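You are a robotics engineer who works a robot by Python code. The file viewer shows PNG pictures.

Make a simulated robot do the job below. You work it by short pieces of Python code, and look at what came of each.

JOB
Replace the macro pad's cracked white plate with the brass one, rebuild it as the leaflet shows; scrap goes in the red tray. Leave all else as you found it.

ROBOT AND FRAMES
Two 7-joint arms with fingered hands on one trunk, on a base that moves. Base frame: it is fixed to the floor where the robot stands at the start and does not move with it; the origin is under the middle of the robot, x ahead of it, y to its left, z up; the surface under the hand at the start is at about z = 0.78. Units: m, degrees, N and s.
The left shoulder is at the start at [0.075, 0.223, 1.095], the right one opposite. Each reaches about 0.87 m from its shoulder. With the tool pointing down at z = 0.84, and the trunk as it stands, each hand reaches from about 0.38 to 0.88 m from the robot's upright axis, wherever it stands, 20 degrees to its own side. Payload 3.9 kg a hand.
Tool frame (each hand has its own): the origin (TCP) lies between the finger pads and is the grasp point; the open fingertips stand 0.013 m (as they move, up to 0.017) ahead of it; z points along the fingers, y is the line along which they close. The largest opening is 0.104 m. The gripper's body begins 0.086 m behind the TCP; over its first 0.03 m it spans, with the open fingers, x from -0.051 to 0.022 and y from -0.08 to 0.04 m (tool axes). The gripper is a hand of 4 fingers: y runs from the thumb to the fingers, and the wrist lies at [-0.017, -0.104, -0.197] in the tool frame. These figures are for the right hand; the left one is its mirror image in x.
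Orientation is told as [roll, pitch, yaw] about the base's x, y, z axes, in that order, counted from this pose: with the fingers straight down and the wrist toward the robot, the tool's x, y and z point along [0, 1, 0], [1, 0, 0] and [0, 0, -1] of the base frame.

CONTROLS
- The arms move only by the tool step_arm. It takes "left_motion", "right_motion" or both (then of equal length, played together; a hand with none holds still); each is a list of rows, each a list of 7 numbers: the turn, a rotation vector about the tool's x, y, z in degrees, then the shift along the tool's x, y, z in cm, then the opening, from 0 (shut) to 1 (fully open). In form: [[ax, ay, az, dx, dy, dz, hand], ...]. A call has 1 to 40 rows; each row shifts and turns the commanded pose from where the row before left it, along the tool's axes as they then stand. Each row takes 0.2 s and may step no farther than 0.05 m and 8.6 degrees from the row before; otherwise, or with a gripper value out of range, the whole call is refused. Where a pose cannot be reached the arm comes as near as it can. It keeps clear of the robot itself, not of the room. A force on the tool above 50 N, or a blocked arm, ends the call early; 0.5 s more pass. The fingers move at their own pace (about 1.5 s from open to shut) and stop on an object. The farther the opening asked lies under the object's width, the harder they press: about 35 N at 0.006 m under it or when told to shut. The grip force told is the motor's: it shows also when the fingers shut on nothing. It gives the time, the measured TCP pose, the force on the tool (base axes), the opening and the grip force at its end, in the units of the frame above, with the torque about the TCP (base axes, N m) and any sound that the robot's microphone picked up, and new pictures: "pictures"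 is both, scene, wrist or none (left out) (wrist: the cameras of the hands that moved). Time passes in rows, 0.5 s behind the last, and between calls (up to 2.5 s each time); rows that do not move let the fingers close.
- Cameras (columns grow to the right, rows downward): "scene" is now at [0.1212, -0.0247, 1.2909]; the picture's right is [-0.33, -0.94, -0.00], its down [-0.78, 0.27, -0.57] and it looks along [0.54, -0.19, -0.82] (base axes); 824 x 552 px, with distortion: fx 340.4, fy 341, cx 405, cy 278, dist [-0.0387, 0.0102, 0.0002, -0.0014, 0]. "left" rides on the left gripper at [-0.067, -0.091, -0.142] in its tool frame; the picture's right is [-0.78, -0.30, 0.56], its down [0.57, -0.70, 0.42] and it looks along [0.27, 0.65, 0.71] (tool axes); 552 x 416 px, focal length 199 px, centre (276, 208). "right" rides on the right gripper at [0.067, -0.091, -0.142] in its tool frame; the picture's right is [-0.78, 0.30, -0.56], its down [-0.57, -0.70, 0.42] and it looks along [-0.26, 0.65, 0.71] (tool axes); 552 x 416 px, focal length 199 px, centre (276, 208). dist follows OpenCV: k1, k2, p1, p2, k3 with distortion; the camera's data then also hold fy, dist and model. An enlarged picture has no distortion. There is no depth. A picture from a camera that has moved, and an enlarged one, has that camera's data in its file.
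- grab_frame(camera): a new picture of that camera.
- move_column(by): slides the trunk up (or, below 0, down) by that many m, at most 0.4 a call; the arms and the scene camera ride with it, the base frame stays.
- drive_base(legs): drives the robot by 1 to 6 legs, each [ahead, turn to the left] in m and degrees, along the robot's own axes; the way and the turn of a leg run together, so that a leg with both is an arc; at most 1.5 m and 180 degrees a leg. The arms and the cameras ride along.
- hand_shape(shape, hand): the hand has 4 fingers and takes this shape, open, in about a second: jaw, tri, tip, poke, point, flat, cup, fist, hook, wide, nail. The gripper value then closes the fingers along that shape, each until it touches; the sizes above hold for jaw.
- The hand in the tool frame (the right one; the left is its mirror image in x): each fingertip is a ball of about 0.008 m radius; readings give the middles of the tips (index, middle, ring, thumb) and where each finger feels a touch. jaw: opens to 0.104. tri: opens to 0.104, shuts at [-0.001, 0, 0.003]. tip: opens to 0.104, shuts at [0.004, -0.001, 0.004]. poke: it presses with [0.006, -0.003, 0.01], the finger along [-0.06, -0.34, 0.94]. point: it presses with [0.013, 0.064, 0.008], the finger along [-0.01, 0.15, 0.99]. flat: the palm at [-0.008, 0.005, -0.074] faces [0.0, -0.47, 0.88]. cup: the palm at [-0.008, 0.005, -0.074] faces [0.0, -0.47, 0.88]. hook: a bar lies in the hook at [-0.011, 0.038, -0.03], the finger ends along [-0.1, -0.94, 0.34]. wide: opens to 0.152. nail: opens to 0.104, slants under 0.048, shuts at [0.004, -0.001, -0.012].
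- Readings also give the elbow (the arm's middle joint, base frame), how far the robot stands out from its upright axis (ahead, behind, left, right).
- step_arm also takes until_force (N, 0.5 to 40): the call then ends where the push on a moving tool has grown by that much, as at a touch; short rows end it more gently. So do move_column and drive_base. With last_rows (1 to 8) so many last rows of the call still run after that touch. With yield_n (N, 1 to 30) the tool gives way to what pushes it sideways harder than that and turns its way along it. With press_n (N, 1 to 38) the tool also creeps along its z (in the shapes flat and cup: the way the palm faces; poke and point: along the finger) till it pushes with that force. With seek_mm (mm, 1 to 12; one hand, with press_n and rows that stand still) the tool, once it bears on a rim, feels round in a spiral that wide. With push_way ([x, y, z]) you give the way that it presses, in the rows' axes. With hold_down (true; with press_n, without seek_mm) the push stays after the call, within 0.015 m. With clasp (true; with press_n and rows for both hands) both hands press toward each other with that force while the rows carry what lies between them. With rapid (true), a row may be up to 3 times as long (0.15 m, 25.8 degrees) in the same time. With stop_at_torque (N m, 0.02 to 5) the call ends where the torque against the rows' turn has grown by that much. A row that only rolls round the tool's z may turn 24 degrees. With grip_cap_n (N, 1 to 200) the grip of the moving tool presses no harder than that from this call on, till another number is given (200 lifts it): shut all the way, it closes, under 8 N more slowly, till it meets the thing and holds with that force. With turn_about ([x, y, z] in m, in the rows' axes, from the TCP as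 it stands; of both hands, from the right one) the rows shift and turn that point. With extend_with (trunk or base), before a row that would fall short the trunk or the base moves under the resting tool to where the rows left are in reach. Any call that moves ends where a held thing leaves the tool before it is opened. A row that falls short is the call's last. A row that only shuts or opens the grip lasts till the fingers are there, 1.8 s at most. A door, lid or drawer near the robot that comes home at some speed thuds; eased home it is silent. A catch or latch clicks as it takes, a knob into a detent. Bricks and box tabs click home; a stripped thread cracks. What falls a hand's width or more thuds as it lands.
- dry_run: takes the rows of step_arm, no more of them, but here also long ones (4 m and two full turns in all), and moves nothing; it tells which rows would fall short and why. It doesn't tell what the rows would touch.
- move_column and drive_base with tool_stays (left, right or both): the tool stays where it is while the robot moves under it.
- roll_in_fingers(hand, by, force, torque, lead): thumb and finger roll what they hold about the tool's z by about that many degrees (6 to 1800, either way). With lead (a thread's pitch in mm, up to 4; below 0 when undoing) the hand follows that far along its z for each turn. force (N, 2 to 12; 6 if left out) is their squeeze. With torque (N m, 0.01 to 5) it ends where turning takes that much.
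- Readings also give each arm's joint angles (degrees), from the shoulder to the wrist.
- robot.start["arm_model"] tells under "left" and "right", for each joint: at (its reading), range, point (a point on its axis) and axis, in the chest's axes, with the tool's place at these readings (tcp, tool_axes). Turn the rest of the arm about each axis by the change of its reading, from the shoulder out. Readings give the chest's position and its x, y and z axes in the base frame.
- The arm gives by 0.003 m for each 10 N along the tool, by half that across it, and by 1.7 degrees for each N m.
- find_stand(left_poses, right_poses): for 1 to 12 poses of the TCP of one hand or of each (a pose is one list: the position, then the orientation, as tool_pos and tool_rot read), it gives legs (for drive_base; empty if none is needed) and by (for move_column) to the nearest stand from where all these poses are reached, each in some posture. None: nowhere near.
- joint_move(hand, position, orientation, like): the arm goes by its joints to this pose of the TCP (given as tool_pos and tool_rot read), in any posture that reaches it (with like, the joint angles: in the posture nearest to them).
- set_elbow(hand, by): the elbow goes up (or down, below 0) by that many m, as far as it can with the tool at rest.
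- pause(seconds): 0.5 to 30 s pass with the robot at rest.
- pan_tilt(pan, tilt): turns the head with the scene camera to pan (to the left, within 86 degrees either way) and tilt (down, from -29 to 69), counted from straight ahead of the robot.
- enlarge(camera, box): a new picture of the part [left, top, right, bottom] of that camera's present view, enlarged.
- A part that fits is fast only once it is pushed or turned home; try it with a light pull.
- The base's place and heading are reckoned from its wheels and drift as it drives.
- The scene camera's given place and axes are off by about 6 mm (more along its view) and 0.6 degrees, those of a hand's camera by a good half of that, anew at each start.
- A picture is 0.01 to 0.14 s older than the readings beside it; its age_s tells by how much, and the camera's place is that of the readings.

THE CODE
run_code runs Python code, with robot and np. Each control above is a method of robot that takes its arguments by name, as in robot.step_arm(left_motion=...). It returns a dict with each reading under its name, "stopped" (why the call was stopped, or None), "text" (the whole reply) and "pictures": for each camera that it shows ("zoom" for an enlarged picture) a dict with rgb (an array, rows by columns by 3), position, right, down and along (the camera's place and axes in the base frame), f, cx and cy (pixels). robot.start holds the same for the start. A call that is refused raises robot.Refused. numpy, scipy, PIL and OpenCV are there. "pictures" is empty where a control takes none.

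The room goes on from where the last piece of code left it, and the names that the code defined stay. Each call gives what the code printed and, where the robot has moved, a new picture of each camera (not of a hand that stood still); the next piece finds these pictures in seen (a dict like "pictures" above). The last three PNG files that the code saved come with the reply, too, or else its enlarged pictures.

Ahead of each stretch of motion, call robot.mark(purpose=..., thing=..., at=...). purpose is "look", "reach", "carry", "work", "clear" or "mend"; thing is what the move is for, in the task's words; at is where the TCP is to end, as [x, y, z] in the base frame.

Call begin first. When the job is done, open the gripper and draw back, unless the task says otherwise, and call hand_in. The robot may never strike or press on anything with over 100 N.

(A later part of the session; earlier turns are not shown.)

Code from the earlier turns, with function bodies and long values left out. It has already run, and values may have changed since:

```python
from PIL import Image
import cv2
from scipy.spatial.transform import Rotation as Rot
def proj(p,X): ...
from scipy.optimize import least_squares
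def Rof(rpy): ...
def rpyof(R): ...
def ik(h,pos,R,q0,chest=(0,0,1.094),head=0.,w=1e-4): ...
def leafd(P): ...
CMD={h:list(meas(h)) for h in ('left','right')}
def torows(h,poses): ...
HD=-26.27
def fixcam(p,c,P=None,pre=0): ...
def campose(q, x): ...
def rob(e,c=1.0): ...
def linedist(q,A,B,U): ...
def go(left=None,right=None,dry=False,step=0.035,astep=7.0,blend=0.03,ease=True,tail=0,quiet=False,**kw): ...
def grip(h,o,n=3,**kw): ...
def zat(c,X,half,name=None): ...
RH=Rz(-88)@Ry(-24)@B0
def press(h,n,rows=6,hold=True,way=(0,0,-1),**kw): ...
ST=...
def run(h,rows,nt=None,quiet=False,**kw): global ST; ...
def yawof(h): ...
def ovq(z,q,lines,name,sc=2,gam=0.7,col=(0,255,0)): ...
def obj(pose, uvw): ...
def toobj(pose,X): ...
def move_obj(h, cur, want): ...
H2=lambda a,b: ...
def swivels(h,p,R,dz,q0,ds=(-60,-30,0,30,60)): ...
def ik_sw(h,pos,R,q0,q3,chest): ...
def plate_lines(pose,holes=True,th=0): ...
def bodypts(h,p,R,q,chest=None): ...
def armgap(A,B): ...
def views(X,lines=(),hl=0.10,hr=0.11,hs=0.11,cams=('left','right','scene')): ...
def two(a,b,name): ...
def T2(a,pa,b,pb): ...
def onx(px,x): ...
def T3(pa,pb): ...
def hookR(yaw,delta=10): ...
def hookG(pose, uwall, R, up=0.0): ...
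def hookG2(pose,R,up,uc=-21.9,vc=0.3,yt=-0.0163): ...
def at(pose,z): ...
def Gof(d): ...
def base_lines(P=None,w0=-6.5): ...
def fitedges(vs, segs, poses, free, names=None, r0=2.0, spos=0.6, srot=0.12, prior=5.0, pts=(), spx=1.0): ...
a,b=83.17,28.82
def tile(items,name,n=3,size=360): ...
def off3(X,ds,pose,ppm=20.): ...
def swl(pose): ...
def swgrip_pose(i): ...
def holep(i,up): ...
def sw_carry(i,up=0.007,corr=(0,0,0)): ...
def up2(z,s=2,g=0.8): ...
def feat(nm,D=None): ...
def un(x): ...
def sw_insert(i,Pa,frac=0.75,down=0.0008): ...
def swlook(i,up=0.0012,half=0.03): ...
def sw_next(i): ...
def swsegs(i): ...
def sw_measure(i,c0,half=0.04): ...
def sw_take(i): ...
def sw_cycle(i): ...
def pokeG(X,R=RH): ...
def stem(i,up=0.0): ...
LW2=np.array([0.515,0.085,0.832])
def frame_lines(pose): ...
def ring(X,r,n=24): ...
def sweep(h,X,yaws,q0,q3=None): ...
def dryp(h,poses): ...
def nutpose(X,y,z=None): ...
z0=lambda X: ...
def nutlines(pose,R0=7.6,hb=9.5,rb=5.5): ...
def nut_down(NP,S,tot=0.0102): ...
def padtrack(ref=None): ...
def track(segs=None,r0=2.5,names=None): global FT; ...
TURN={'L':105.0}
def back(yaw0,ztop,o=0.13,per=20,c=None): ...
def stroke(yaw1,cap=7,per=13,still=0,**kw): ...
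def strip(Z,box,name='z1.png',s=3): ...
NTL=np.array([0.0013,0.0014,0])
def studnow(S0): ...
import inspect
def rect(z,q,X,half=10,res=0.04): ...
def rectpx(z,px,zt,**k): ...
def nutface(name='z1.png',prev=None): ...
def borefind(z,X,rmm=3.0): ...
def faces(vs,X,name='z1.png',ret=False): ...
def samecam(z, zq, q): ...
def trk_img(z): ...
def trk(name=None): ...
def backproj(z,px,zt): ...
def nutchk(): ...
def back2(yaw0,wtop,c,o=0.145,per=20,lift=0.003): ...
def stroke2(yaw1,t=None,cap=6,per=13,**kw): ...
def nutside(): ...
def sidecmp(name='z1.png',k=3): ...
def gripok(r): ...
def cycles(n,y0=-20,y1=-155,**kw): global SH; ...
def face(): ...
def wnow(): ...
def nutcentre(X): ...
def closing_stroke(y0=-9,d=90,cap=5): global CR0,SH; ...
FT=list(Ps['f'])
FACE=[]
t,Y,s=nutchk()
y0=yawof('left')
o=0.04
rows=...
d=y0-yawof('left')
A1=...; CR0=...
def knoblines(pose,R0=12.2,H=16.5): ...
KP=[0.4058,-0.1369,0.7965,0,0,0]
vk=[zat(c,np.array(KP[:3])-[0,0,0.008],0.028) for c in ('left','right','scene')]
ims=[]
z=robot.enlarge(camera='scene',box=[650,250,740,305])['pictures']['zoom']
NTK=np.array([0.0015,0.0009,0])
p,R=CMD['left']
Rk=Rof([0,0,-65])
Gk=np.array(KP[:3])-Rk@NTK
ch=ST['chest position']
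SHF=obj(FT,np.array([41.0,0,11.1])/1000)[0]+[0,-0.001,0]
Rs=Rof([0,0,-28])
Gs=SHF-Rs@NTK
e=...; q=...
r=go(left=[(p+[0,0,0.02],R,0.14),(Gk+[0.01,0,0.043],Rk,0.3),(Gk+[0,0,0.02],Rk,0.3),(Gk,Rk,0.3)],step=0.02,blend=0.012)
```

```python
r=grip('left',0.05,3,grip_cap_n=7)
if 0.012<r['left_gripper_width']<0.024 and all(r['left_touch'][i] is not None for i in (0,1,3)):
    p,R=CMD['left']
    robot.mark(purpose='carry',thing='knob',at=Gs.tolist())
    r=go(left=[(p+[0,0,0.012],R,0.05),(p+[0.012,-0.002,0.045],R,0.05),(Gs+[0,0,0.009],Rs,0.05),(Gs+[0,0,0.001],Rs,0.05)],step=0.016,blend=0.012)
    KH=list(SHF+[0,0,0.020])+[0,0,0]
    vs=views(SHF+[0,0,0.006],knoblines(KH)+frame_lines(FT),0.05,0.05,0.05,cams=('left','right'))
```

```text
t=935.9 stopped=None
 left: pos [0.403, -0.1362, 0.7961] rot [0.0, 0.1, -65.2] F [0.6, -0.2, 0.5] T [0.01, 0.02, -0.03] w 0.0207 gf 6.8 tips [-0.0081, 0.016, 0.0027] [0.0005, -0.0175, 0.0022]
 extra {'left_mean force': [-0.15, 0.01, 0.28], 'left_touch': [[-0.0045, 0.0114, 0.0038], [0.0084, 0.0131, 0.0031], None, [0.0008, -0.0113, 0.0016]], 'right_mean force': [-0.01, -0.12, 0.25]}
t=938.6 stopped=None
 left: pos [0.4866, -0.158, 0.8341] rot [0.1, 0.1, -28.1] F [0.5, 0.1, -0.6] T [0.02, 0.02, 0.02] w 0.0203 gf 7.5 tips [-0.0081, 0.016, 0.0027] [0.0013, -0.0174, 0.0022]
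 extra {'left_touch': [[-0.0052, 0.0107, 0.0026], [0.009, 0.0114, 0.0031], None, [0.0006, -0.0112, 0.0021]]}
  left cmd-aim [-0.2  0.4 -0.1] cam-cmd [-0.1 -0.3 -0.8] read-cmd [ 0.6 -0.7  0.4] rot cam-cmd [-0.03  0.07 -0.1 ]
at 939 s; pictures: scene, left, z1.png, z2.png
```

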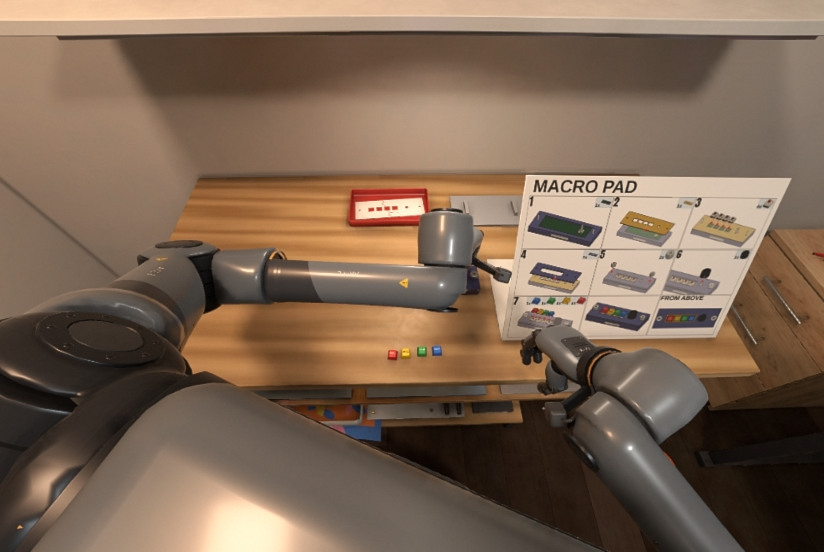

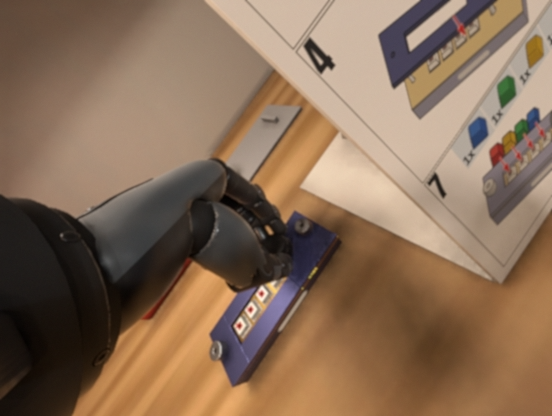

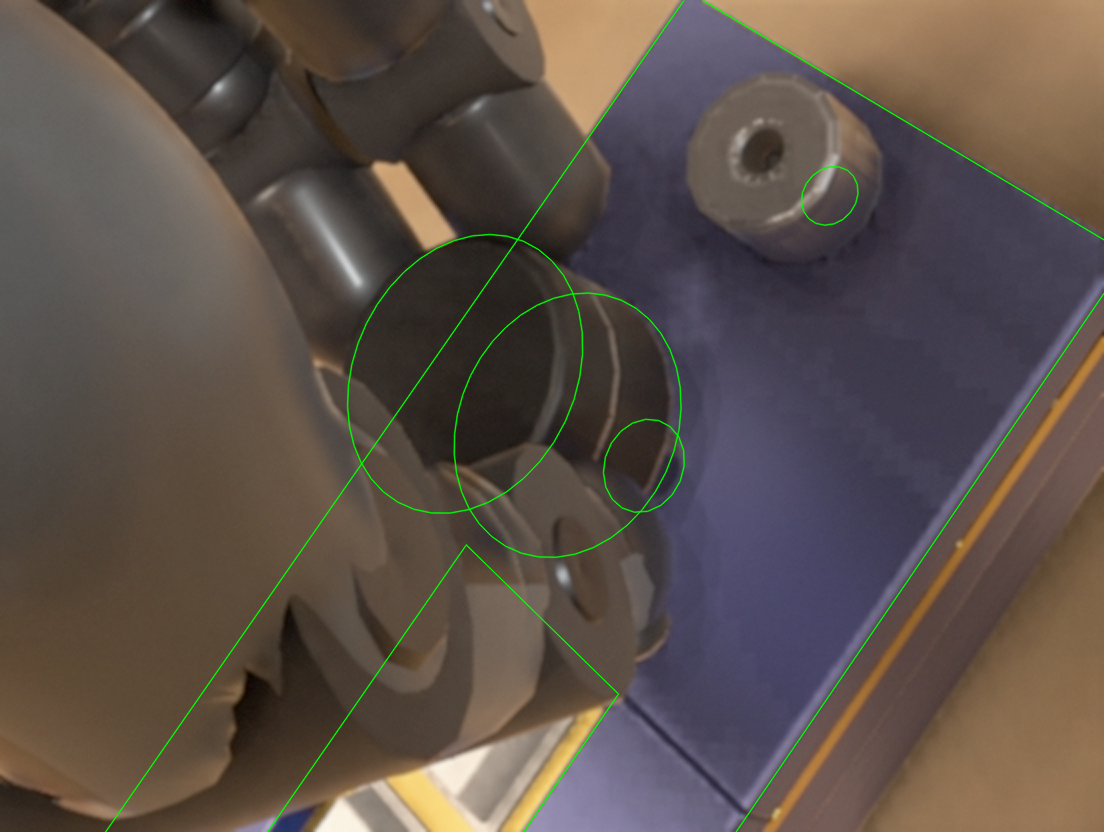

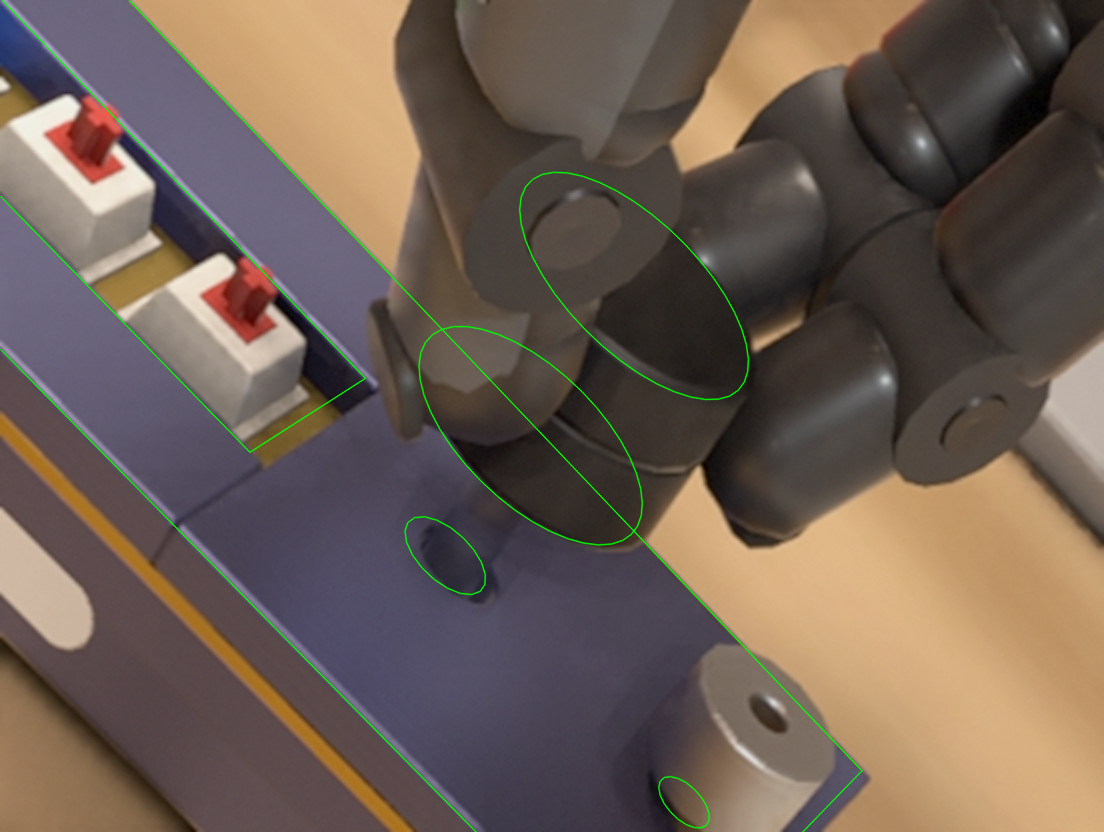

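```python
def bright(z,name,gam=0.45,sc=2,q=None,lines=()):
    im=z['rgb'].astype(float)/255;im=cv2.GaussianBlur(im,(0,0),0.8)
    lo,hi=np.percentile(im,0.5),np.percentile(im,75);im=np.clip((im-lo)/(hi-lo)*0.8,0,1.3)**0.7;im=(np.clip(im,0,1)*255).astype(np.uint8)
    im=cv2.resize(im,None,fx=sc,fy=sc,interpolation=cv2.INTER_CUBIC).copy()
    for l in lines: cv2.polylines(im,[np.round((proj(q,l)*sc-0.5)*16).astype(np.int32)],False,(0,255,0),1,cv2.LINE_AA,4)
    Image.fromarray(im).save(name)
zl=zat('left',SHF+[0,-0.008,0.008],0.036);zr=zat('right',SHF+[0,-0.008,0.003],0.036)
bright(zl,'z1.png');bright(zr,'z2.png')
```

```text
at 939 s; pictures: z1.png, z2.png
```

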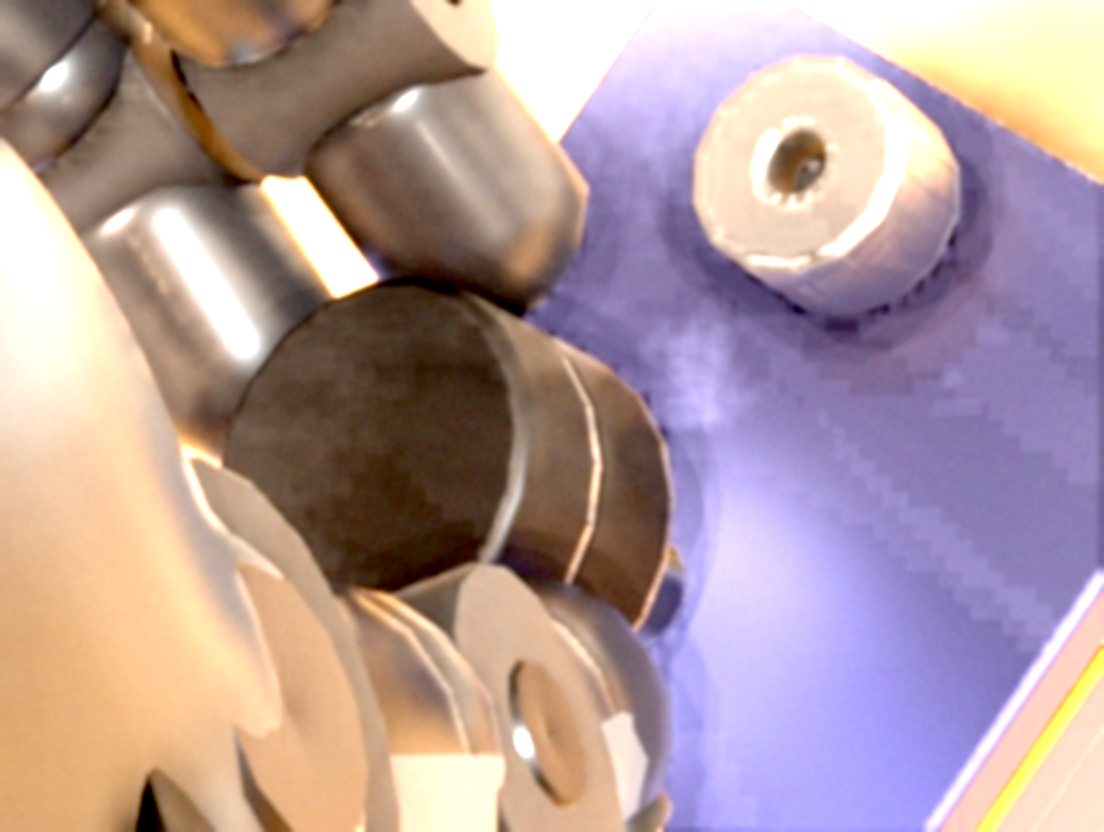

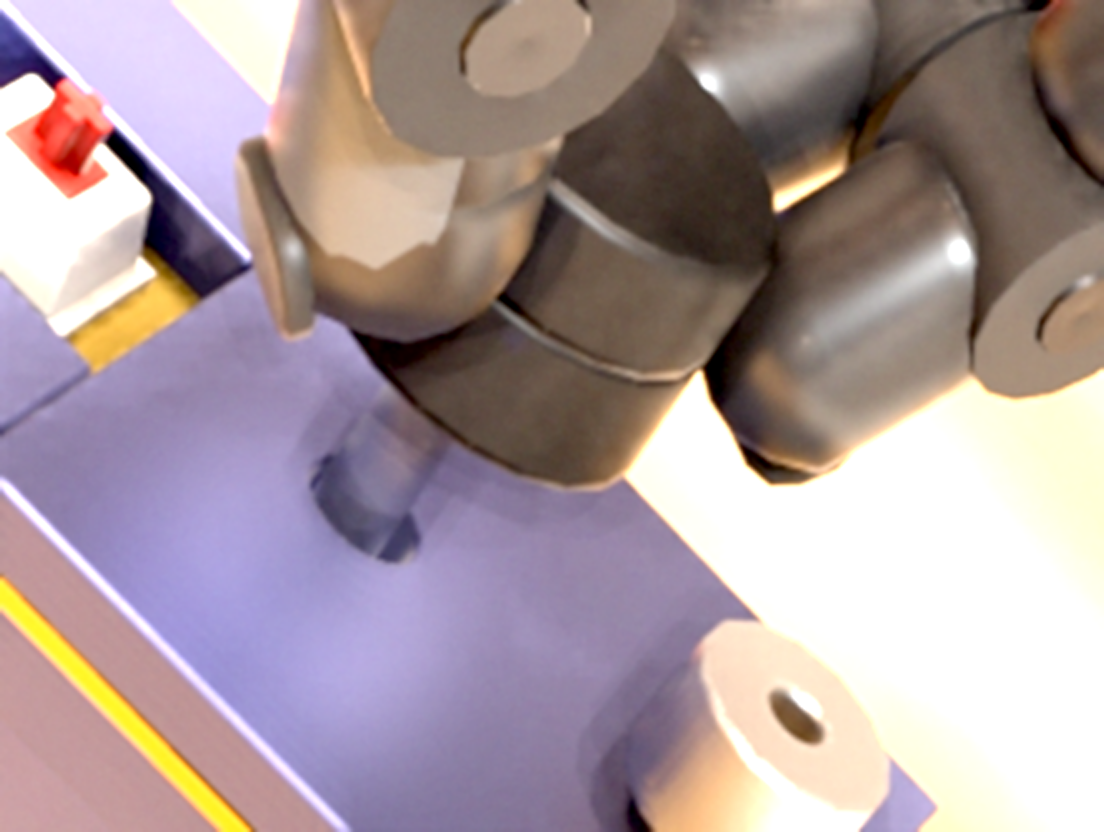

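```python
def fitgen(views,poses,free,pts=(),lines=(),circ=(),spx=1.0,spos=0.8,srot=0.15,prior=20.):
    # circ: (view, object, (u,v,w) of the circle's middle, radius, pixel on it)
    names=list(poses);sc=np.array([1e-3]*3+[1]*3);piv=np.array(poses[names[0]][:3]);idx=[(n,k) for n in names for k in free[n]];t=np.linspace(0,2*np.pi,181)
    def un(x):
        Ps={n:np.array(poses[n],float) for n in names}
        for (n,k),v in zip(idx,x): Ps[n][k]+=v*sc[k]
        qs=[]
        for j,z in enumerate(views):
            q=fixcam(z,z['cam']);q['pivot']=piv;qs.append(campose(q,x[len(idx)+6*j:len(idx)+6*j+6]))
        return Ps,qs
    def res(x):
        Ps,qs=un(x)
        e=[proj(qs[j],obj(Ps[n],np.array(m)/1000))[0]-np.array(px) for j,n,m,px in pts]
        l=[linedist(qs[j],obj(Ps[n],np.array(A)/1000)[0],obj(Ps[n],np.array(B)/1000)[0],np.array([px],float))[0] for j,n,A,B,px in lines]
        c=[];cache={}
        for j,n,m,R0,px in circ:
            key=(j,n,tuple(m),R0)
            if key not in cache: cache[key]=proj(qs[j],obj(Ps[n],(np.array(m)+np.c_[R0*np.cos(t),R0*np.sin(t),0*t])/1000))
            U=cache[key];i=np.argmin(((U[:-1]-px)**2).sum(1));d=U[i+1]-U[i-1 if i else -2];d/=np.linalg.norm(d);v=np.array(px)-U[i];c.append(d[0]*v[1]-d[1]*v[0])
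        return np.array(e).ravel(),np.array(l),np.array(c)
    def f(x):
        e,l,c=res(x);cm=x[len(idx):].reshape(-1,6)
        return np.r_[rob(np.r_[e,l,c]/spx),x[:len(idx)]/prior,(cm[:,:3]/spos).ravel(),(cm[:,3:]/srot).ravel()]
    s=least_squares(f,np.zeros(len(idx)+6*len(views)),diff_step=None,x_scale=1.0);Ps,qs=un(s.x);e,l,c=res(s.x);sd=np.sqrt(np.diag(np.linalg.inv(s.jac.T@s.jac)))
    for n in names: print(n,np.r_[Ps[n][:3]*1000,Ps[n][3:]].round(2),'sd',[round(float(sd[i]),2) for i,(m,k) in enumerate(idx) if m==n])
    print(' pts',e.round(1).tolist(),'\n lines',l.round(1).tolist(),'\n circ',c.round(1).tolist(),'\n cams',s.x[len(idx):].reshape(-1,6).round(2).tolist())
    return Ps,qs
circ=[(0,'k',(0,0,-0.3),12.2,H2(*p_)) for p_ in [(228,440),(255,375),(290,330),(340,296),(395,280),(450,288)]]
circ+=[(0,'k',(0,0,-0.3),11.9,H2(*p_)) for p_ in [(490,325),(515,385),(521,440),(512,500),(490,552)]]
circ+=[(0,'k',(0,0,-16.5),12.2,H2(*p_)) for p_ in [(640,395),(665,440),(674,500),(665,570),(640,625)]]
circ+=[(1,'k',(0,0,-0.3),11.9,H2(*p_)) for p_ in [(560,190),(620,235),(680,262),(740,268)]]+[(1,'k',(0,0,-0.3),12.2,H2(*p_)) for p_ in [(700,85),(745,140),(775,205)]]
circ+=[(1,'k',(0,0,-16.5),12.2,H2(*p_)) for p_ in [(365,350),(410,402),(470,452),(520,478),(570,490),(610,487)]]
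circ+=[(1,'f',(41.7,0,0),4.5,H2(*p_)) for p_ in [(311,485),(335,528),(390,563),(419,545)]]
pts=[(0,'f',(72.5,0,12.2),H2(795,163)),(1,'f',(72.5,0,12.2),H2(800,714)),(1,'f',(a,b,0),H2(937,808)),(1,'f',(24.2,11.8,0),H2(250,262)),(1,'f',(24.2,-11.8,0),H2(92,374))]
lines=[(0,'f',(a,-b,0),(a,b,0),H2(*p_)) for p_ in [(800,10),(950,95),(1095,180)]]+[(0,'f',(0,b,0),(a,b,0),H2(*p_)) for p_ in [(565,135),(645,18)]]+[(0,'f',(0,-b,0),(a,-b,0),H2(*p_)) for p_ in [(1097,578),(932,826)]]
lines+=[(1,'f',(0,-b,0),(a,-b,0),H2(*p_)) for p_ in [(5,485),(345,826)]]+[(1,'f',(0,b,0),(a,b,0),H2(*p_)) for p_ in [(180,8),(262,97),(640,497),(750,612)]]
Ps,qs=fitgen([zl,zr],{'f':FT,'k':KH},{'f':[0,1,3],'k':[0,1,2,4,5]},pts,lines,circ)
FT=list(Ps['f']);KH=list(Ps['k']);kb=obj(KH,np.array([0,0,-16.5])/1000)[0];print('knob top',toobj(FT,KH[:3]).round(2),'bottom',toobj(FT,kb).round(2))
t_=np.linspace(0,2*np.pi,25);shl=[obj(FT,np.c_[41.0+3*np.cos(t_),3*np.sin(t_),0*t_+w_]/1000) for w_ in (0,10)]
bright(zl,'z1.png',q=qs[0],lines=knoblines(KH)+shl);bright(zr,'z2.png',q=qs[1],lines=knoblines(KH)+shl)
```

```text
f [ 489.91 -115.57  804.2    -2.44    0.      0.  ] sd [0.68, 0.57, 0.22]
k [ 488.81 -156.54  834.97    0.     -4.42    1.08] sd [0.71, 0.57, 0.21, 0.45, 0.31]
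 pts [-0.2, 0.2, -2.0, 1.2, 1.8, -0.6, 0.2, 0.5, 0.4, -3.3] 
 lines [-1.1, 0.2, 0.3, 3.6, 3.3, -1.2, 0.0, -0.4, -1.3, -0.8, 0.3, 1.7, 1.7] 
 circ [1.5, 1.6, 1.1, -0.7, -0.8, 0.4, 1.2, -0.3, -0.3, -0.4, -1.1, -1.0, 0.3, 0.5, 1.5, 1.6, -0.9, 0.1, -0.3, -1.0, 1.9, 0.7, -1.0, -0.1, 0.8, 2.5, 2.6, 1.4, 0.2, -1.3, -1.0, -0.4, -0.2] 
 cams [[0.06, -0.69, -0.35, -0.08, -0.2, 0.03], [-0.06, 0.69, 0.11, -0.08, -0.18, -0.03]]
knob top [[40.98  0.65 30.77]] bottom [[42.26  0.39 14.32]]
at 939 s; pictures: z1.png, z2.png
```

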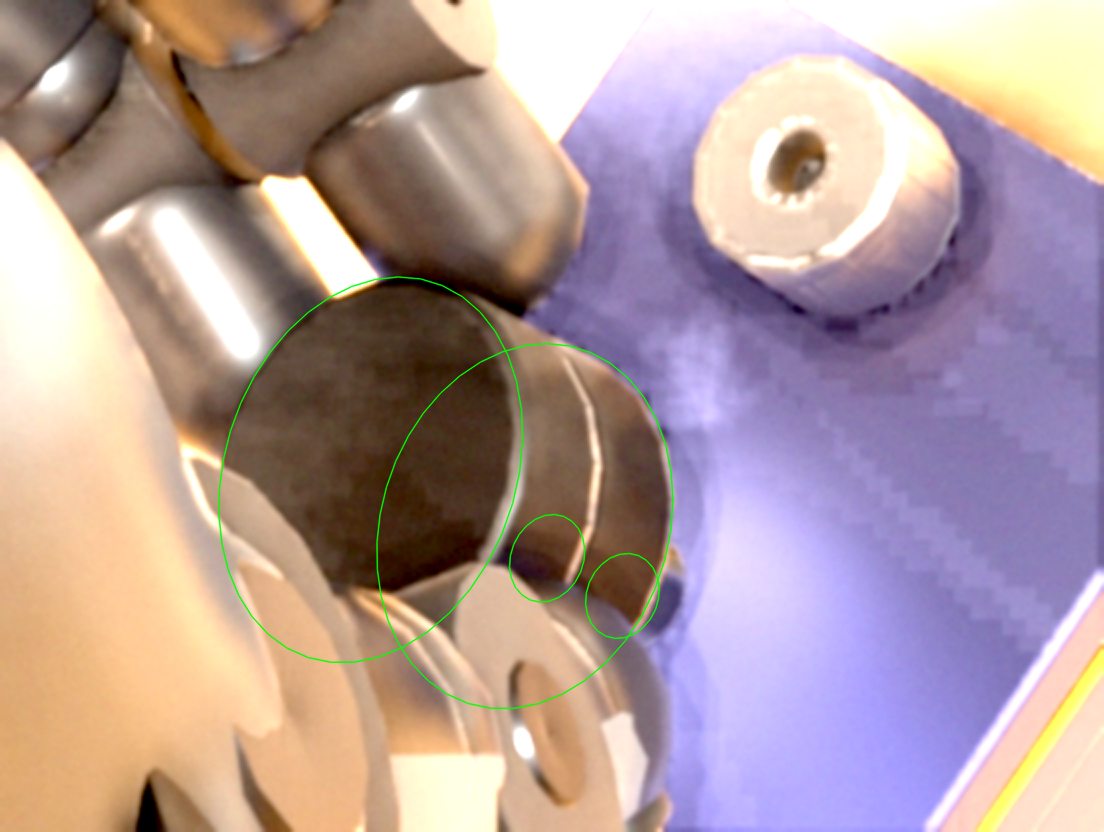

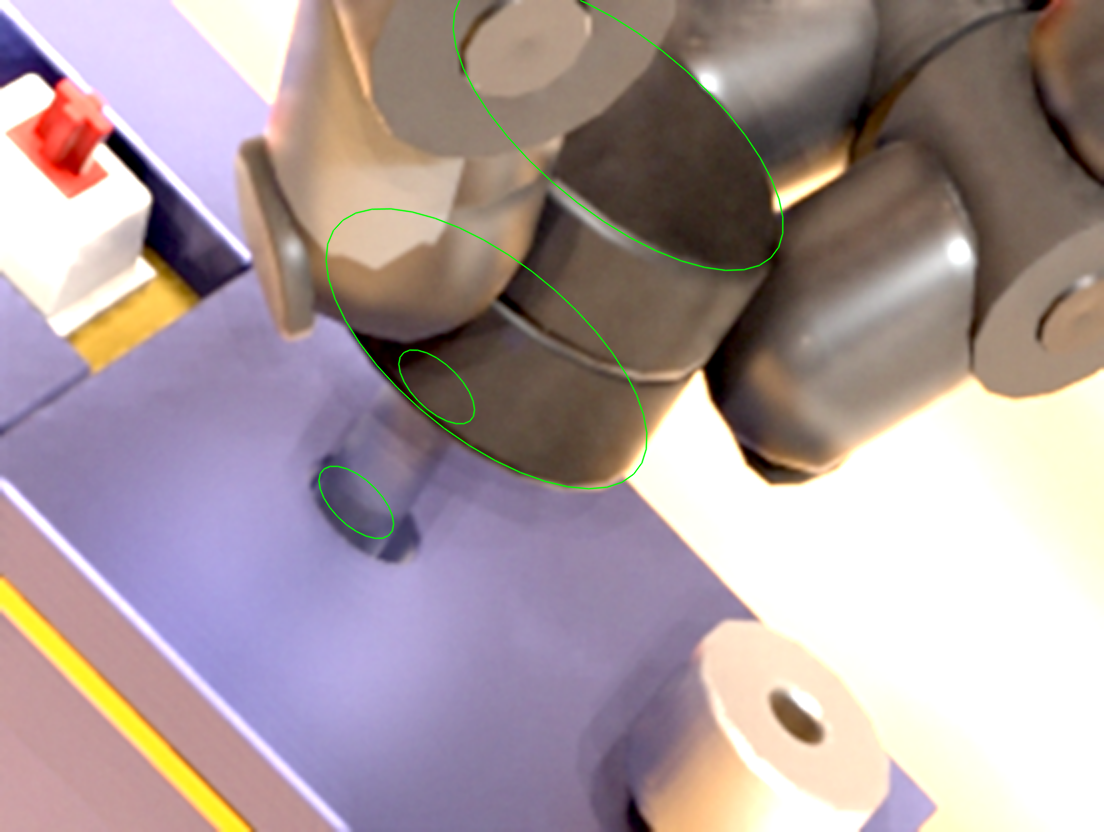

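```python
want=list(obj(FT,np.array([41.1,0.2,29.3])/1000)[0])+[0,-0.9,0.2]
p1,R1=move_obj('left',KH,want);print(p1-CMD['left'][0],rpyof(R1))
robot.mark(purpose='carry',thing='knob',at=(p1-[0,0,0.011]).tolist())
p0,R0=CMD['left'];Rm=Rot.from_matrix(R1@R0.T)
P=[((p0+p1)/2,Rot.from_rotvec(Rm.as_rotvec()/2).as_matrix()@R0,0.05),(p1,R1,0.05)]+[(p1-[0,0,d],R1,0.05) for d in (0.001,0.0025,0.004,0.006,0.008,0.0095,0.011)]
r=run('left',torows('left',P),until_force=3.0);print('top w about',29.3-(p1[2]-CMD['left'][0][2])*1000)
zl=zat('left',SHF+[0,-0.008,0.0],0.036);zr=zat('right',SHF+[0,-0.008,-0.002],0.036)
KS=list(obj(FT,np.array([41.1,0.1,18.1])/1000)[0])+[0,0,0]
bright(zr,'z2.png',q=samecam(zr,zr,qs[1]) if False else fixcam(zr,'right'),lines=knoblines(KS));bright(zl,'z1.png',q=fixcam(zl,'left'),lines=knoblines(KS))
```

```text
[-0.0004 -0.     -0.0016] [  3.4939   0.871  -27.8887]
t=940.8 stopped=None
 left: pos [0.4855, -0.1583, 0.8224] rot [3.3, 1.0, -27.9] F [0.9, -0.6, 1.9] T [-0.03, -0.04, 0.0] w 0.017 gf 7.1 tips [-0.0082, 0.0154, 0.0036] [0.0003, -0.0165, 0.0022]
 extra {'left_touch': [[-0.0048, 0.011, 0.0042], [0.0089, 0.0122, 0.0047], None, [0.0007, -0.0107, 0.0026]], 'heard': 'snap'}
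top w about 18.49081886213467
at 941 s; pictures: scene, left, z2.png, z1.png
```

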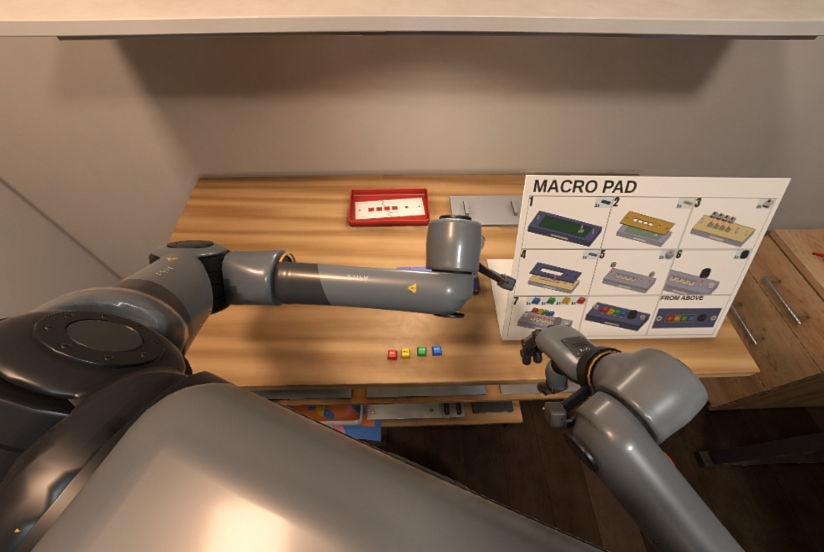

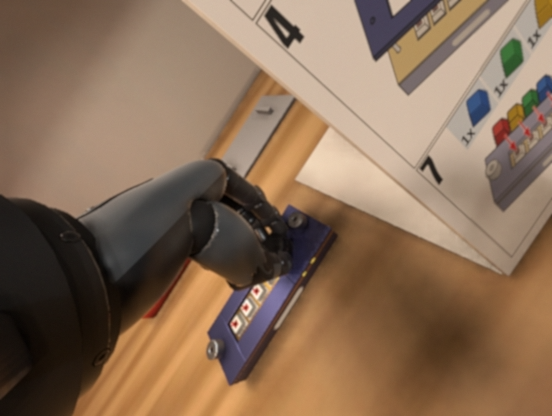

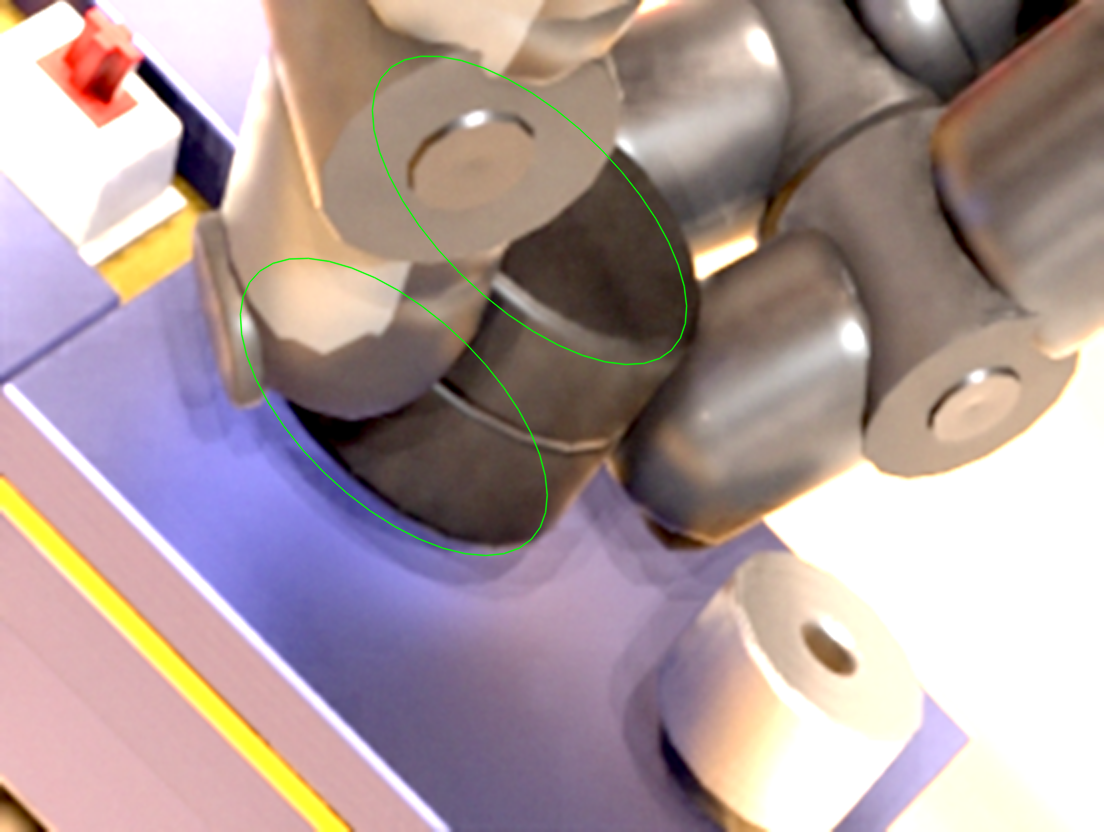

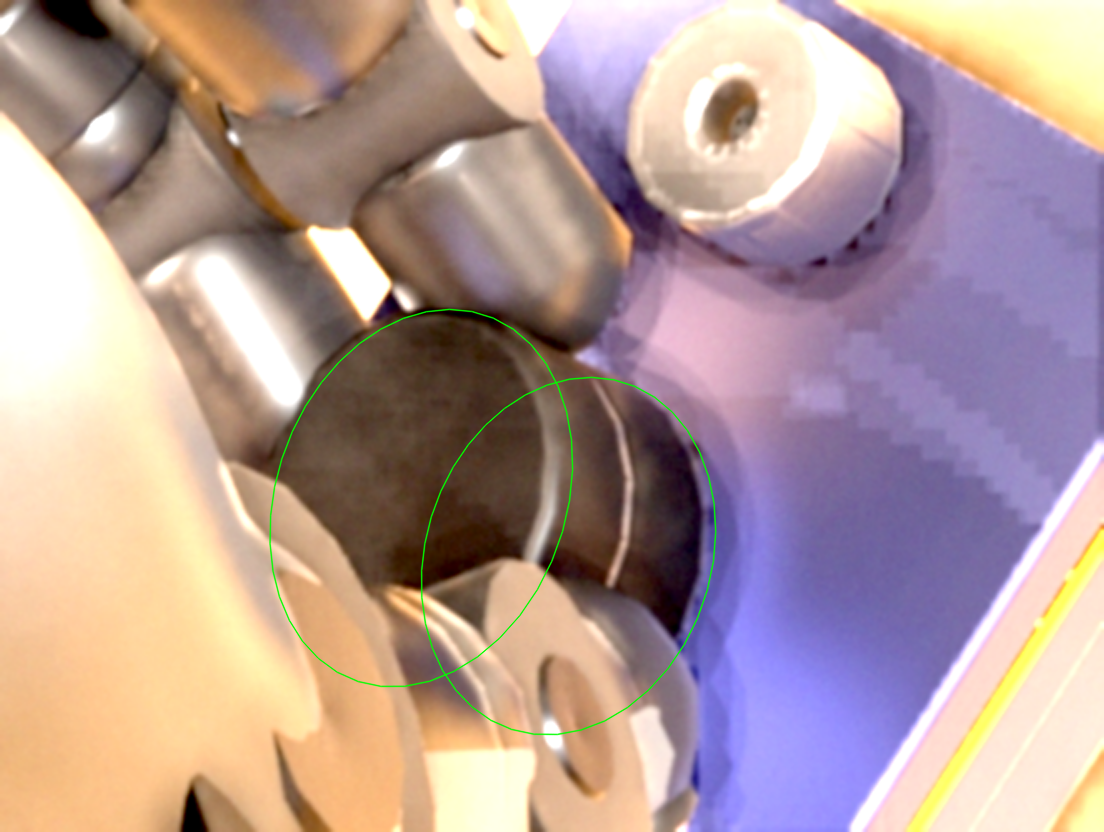

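```python
robot.mark(purpose='work',thing='knob',at=(CMD['left'][0]-[0,0,0.001]).tolist())
r=press('left',8,rows=5,hold=False)
zr1=zat('right',SHF+[0,-0.008,-0.002],0.036);bright(zr1,'z1.png',q=fixcam(zr1,'right'),lines=knoblines(KS))
r=press('left',2.0,rows=6,hold=False,way=(0,0,1))
zr2=zat('right',SHF+[0,-0.008,-0.002],0.036);bright(zr2,'z2.png',q=fixcam(zr2,'right'),lines=knoblines(KS))
```

```text
t=942.0 stopped=None
 left: pos [0.4849, -0.1593, 0.8201] rot [3.4, 0.6, -27.9] F [0.8, 0.8, 7.4] T [-0.03, 0.0, 0.01] w 0.0171 gf 6.4 tips [-0.0079, 0.0135, 0.0044] [0.0016, -0.0156, 0.0026]
 extra {'left_mean force': [0.8, 0.29, 5.69], 'left_touch': [[-0.0048, 0.0105, 0.0033], [0.0085, 0.0113, 0.0024], None, [0.0007, -0.0114, 0.0019]], 'right_mean force': [-0.13, -0.05, 0.11]}
t=943.5 stopped=None
 left: pos [0.4845, -0.1573, 0.8232] rot [3.4, 0.9, -28.0] F [0.9, -1.4, -3.3] T [-0.01, 0.0, 0.0] w 0.0162 gf 6.9 tips [-0.0078, 0.0156, 0.0038] [0.0016, -0.0156, 0.0026]
 extra {'left_mean force': [0.41, 0.1, -1.99], 'left_touch': [[-0.0052, 0.0115, 0.0035], [0.0087, 0.0115, 0.0038], None, [0.0003, -0.011, 0.002]], 'right_mean force': [0.16, 0.05, -0.1]}
at 943 s; pictures: scene, z1.png, z2.png
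```

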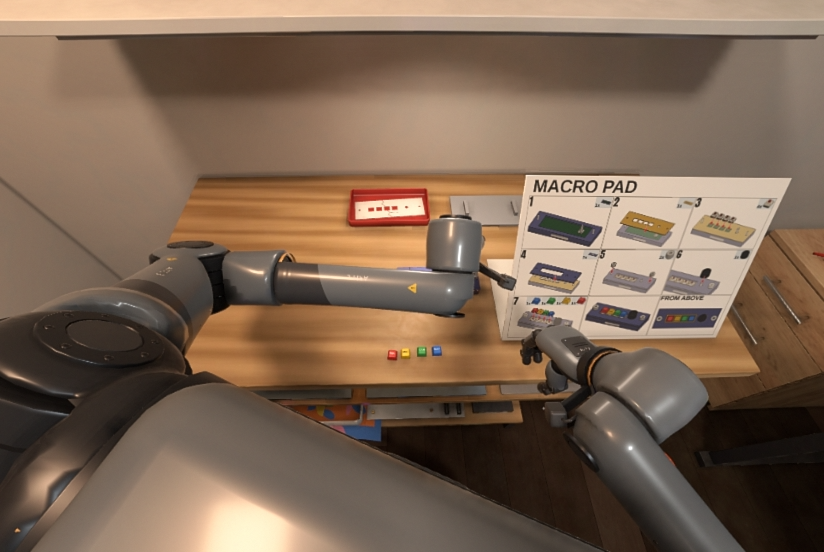

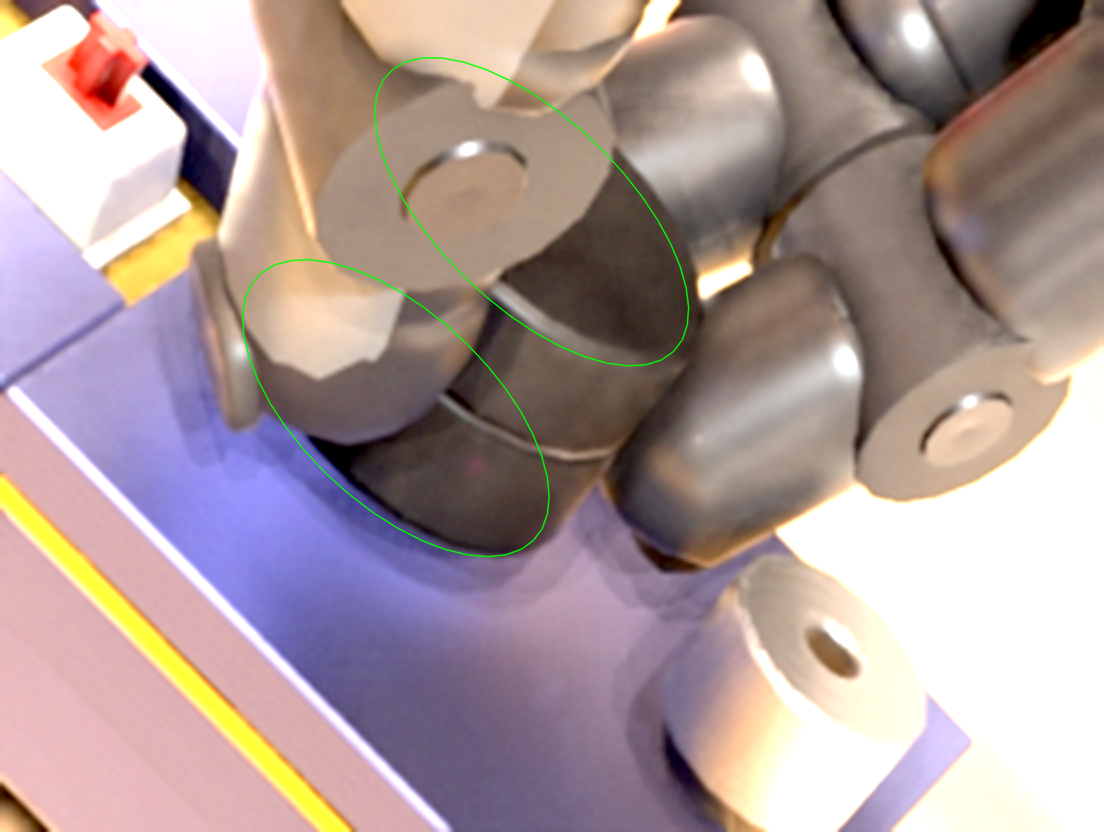

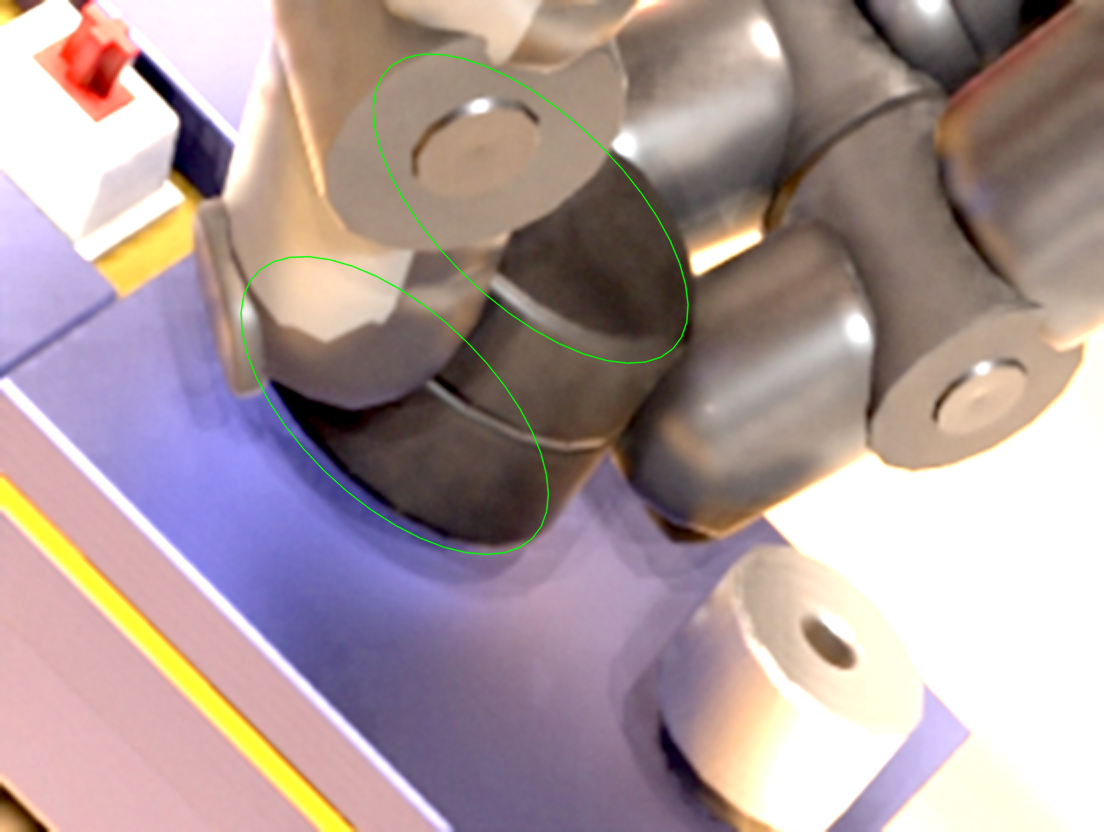

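```python
zl=zat('left',SHF+[0,-0.008,0.0],0.036);bright(zl,'z1.png');bright(zr2,'z2.png')
```

```text
at 943 s; pictures: z1.png, z2.png
```

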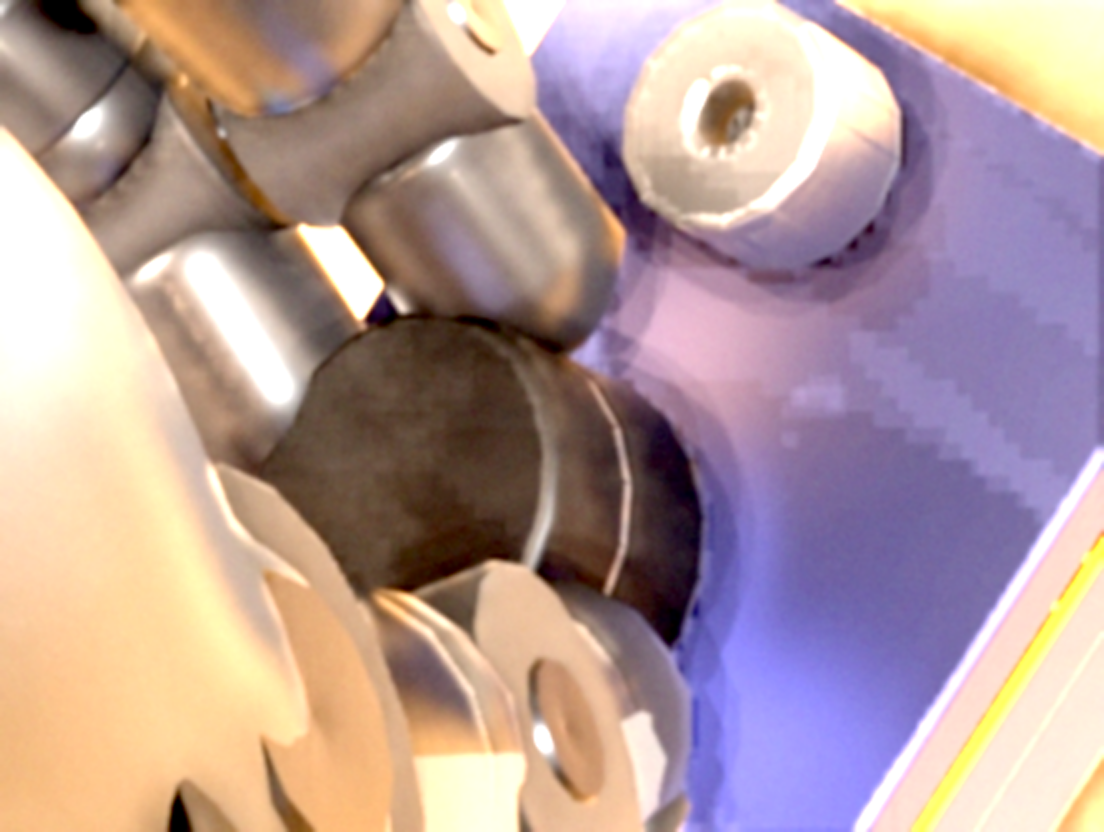

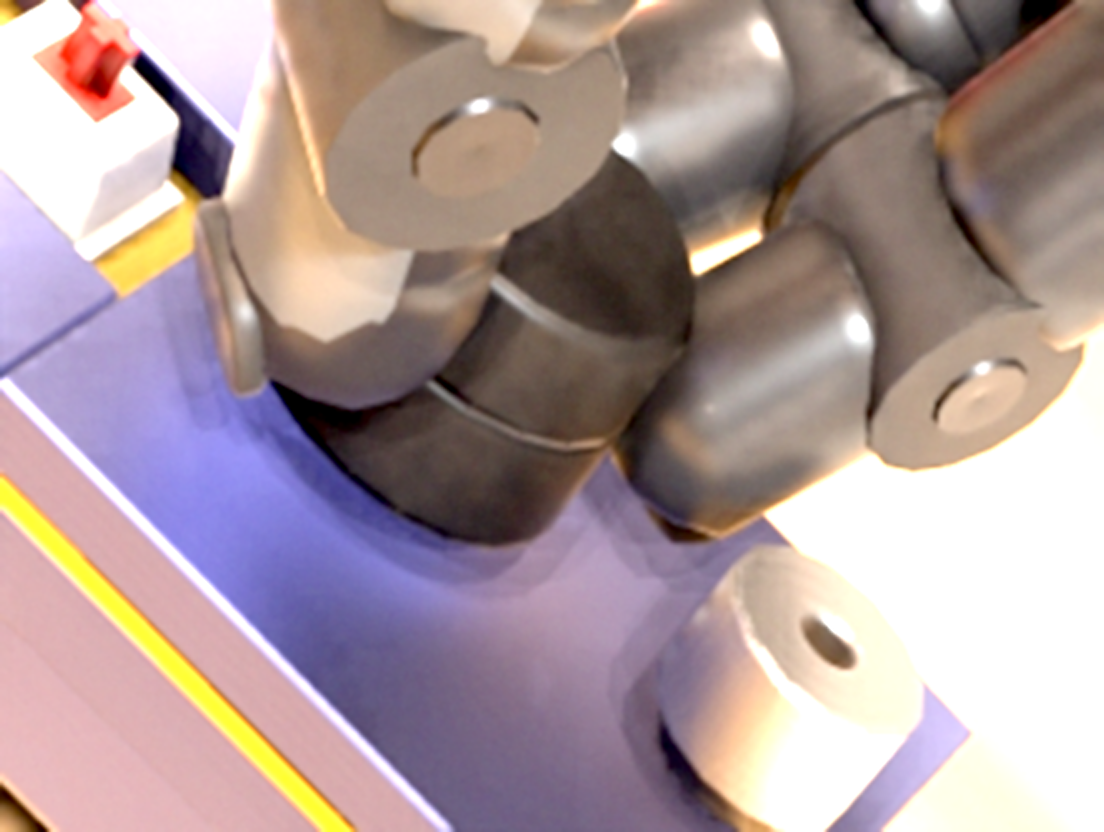

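```python
circ=[(0,'k',(0,0,-0.3),12.1,H2(*p_)) for p_ in [(270,455),(315,372),(360,333),(410,315),(470,318)]]
circ+=[(0,'k',(0,0,-0.3),11.8,H2(*p_)) for p_ in [(520,360),(543,420),(549,470),(543,520),(530,555)]]
circ+=[(0,'k',(0,0,-16.5),12.1,H2(*p_)) for p_ in [(665,415),(692,460),(704,530),(695,595),(675,645)]]
circ+=[(1,'k',(0,0,-0.3),11.8,H2(*p_)) for p_ in [(500,285),(560,327),(610,347),(660,348)]]+[(1,'k',(0,0,-0.3),12.1,H2(*p_)) for p_ in [(630,167),(672,220),(693,280)]]
circ+=[(1,'k',(0,0,-16.5),12.1,H2(*p_)) for p_ in [(285,405),(335,465),(400,512),(450,537),(495,546),(535,538)]]
pts=[(0,'f',(72.5,0,12.2),H2(724,114)),(1,'f',(72.5,0,12.2),H2(832,640)),(1,'f',(a,b,0),H2(970,733)),(1,'f',(24.2,-11.8,0),H2(118,296)),(1,'f',(24.2,-b,0),H2(4,378))]
lines=[(0,'f',(a,-b,0),(a,b,0),H2(*p_)) for p_ in [(845,5),(970,78),(1095,150)]]+[(0,'f',(0,b,0),(a,b,0),H2(*p_)) for p_ in [(532,52),(562,8)]]+[(0,'f',(0,-b,0),(a,-b,0),H2(*p_)) for p_ in [(1097,457),(862,826)]]
lines+=[(1,'f',(0,-b,0),(a,-b,0),H2(*p_)) for p_ in [(220,597),(445,826)]]+[(1,'f',(0,b,0),(a,b,0),H2(*p_)) for p_ in [(770,522),(930,692)]]
Ps,qs=fitgen([zl,zr2],{'f':FT,'k':KS},{'f':[0,1,3],'k':[0,1,2]},pts,lines,circ)
print(toobj(Ps['f'],Ps['k'][:3]).round(2));FT=list(Ps['f']);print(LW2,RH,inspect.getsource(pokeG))
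```

```text
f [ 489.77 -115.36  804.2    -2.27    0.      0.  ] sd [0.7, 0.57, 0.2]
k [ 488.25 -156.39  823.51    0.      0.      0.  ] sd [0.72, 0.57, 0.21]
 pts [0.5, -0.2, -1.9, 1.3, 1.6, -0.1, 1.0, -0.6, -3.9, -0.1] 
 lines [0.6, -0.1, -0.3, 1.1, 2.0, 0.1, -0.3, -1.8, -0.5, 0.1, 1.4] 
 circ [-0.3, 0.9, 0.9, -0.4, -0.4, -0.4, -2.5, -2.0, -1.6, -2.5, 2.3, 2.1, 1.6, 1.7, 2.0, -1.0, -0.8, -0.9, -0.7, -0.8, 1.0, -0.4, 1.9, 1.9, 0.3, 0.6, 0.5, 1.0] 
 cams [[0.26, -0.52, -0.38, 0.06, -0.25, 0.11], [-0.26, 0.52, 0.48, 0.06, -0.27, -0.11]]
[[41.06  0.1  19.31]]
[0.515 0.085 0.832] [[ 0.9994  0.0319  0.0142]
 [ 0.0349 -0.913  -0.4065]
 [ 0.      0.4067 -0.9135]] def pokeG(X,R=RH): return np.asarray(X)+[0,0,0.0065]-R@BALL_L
at 943 s; pictures: none, as the robot has not moved
```

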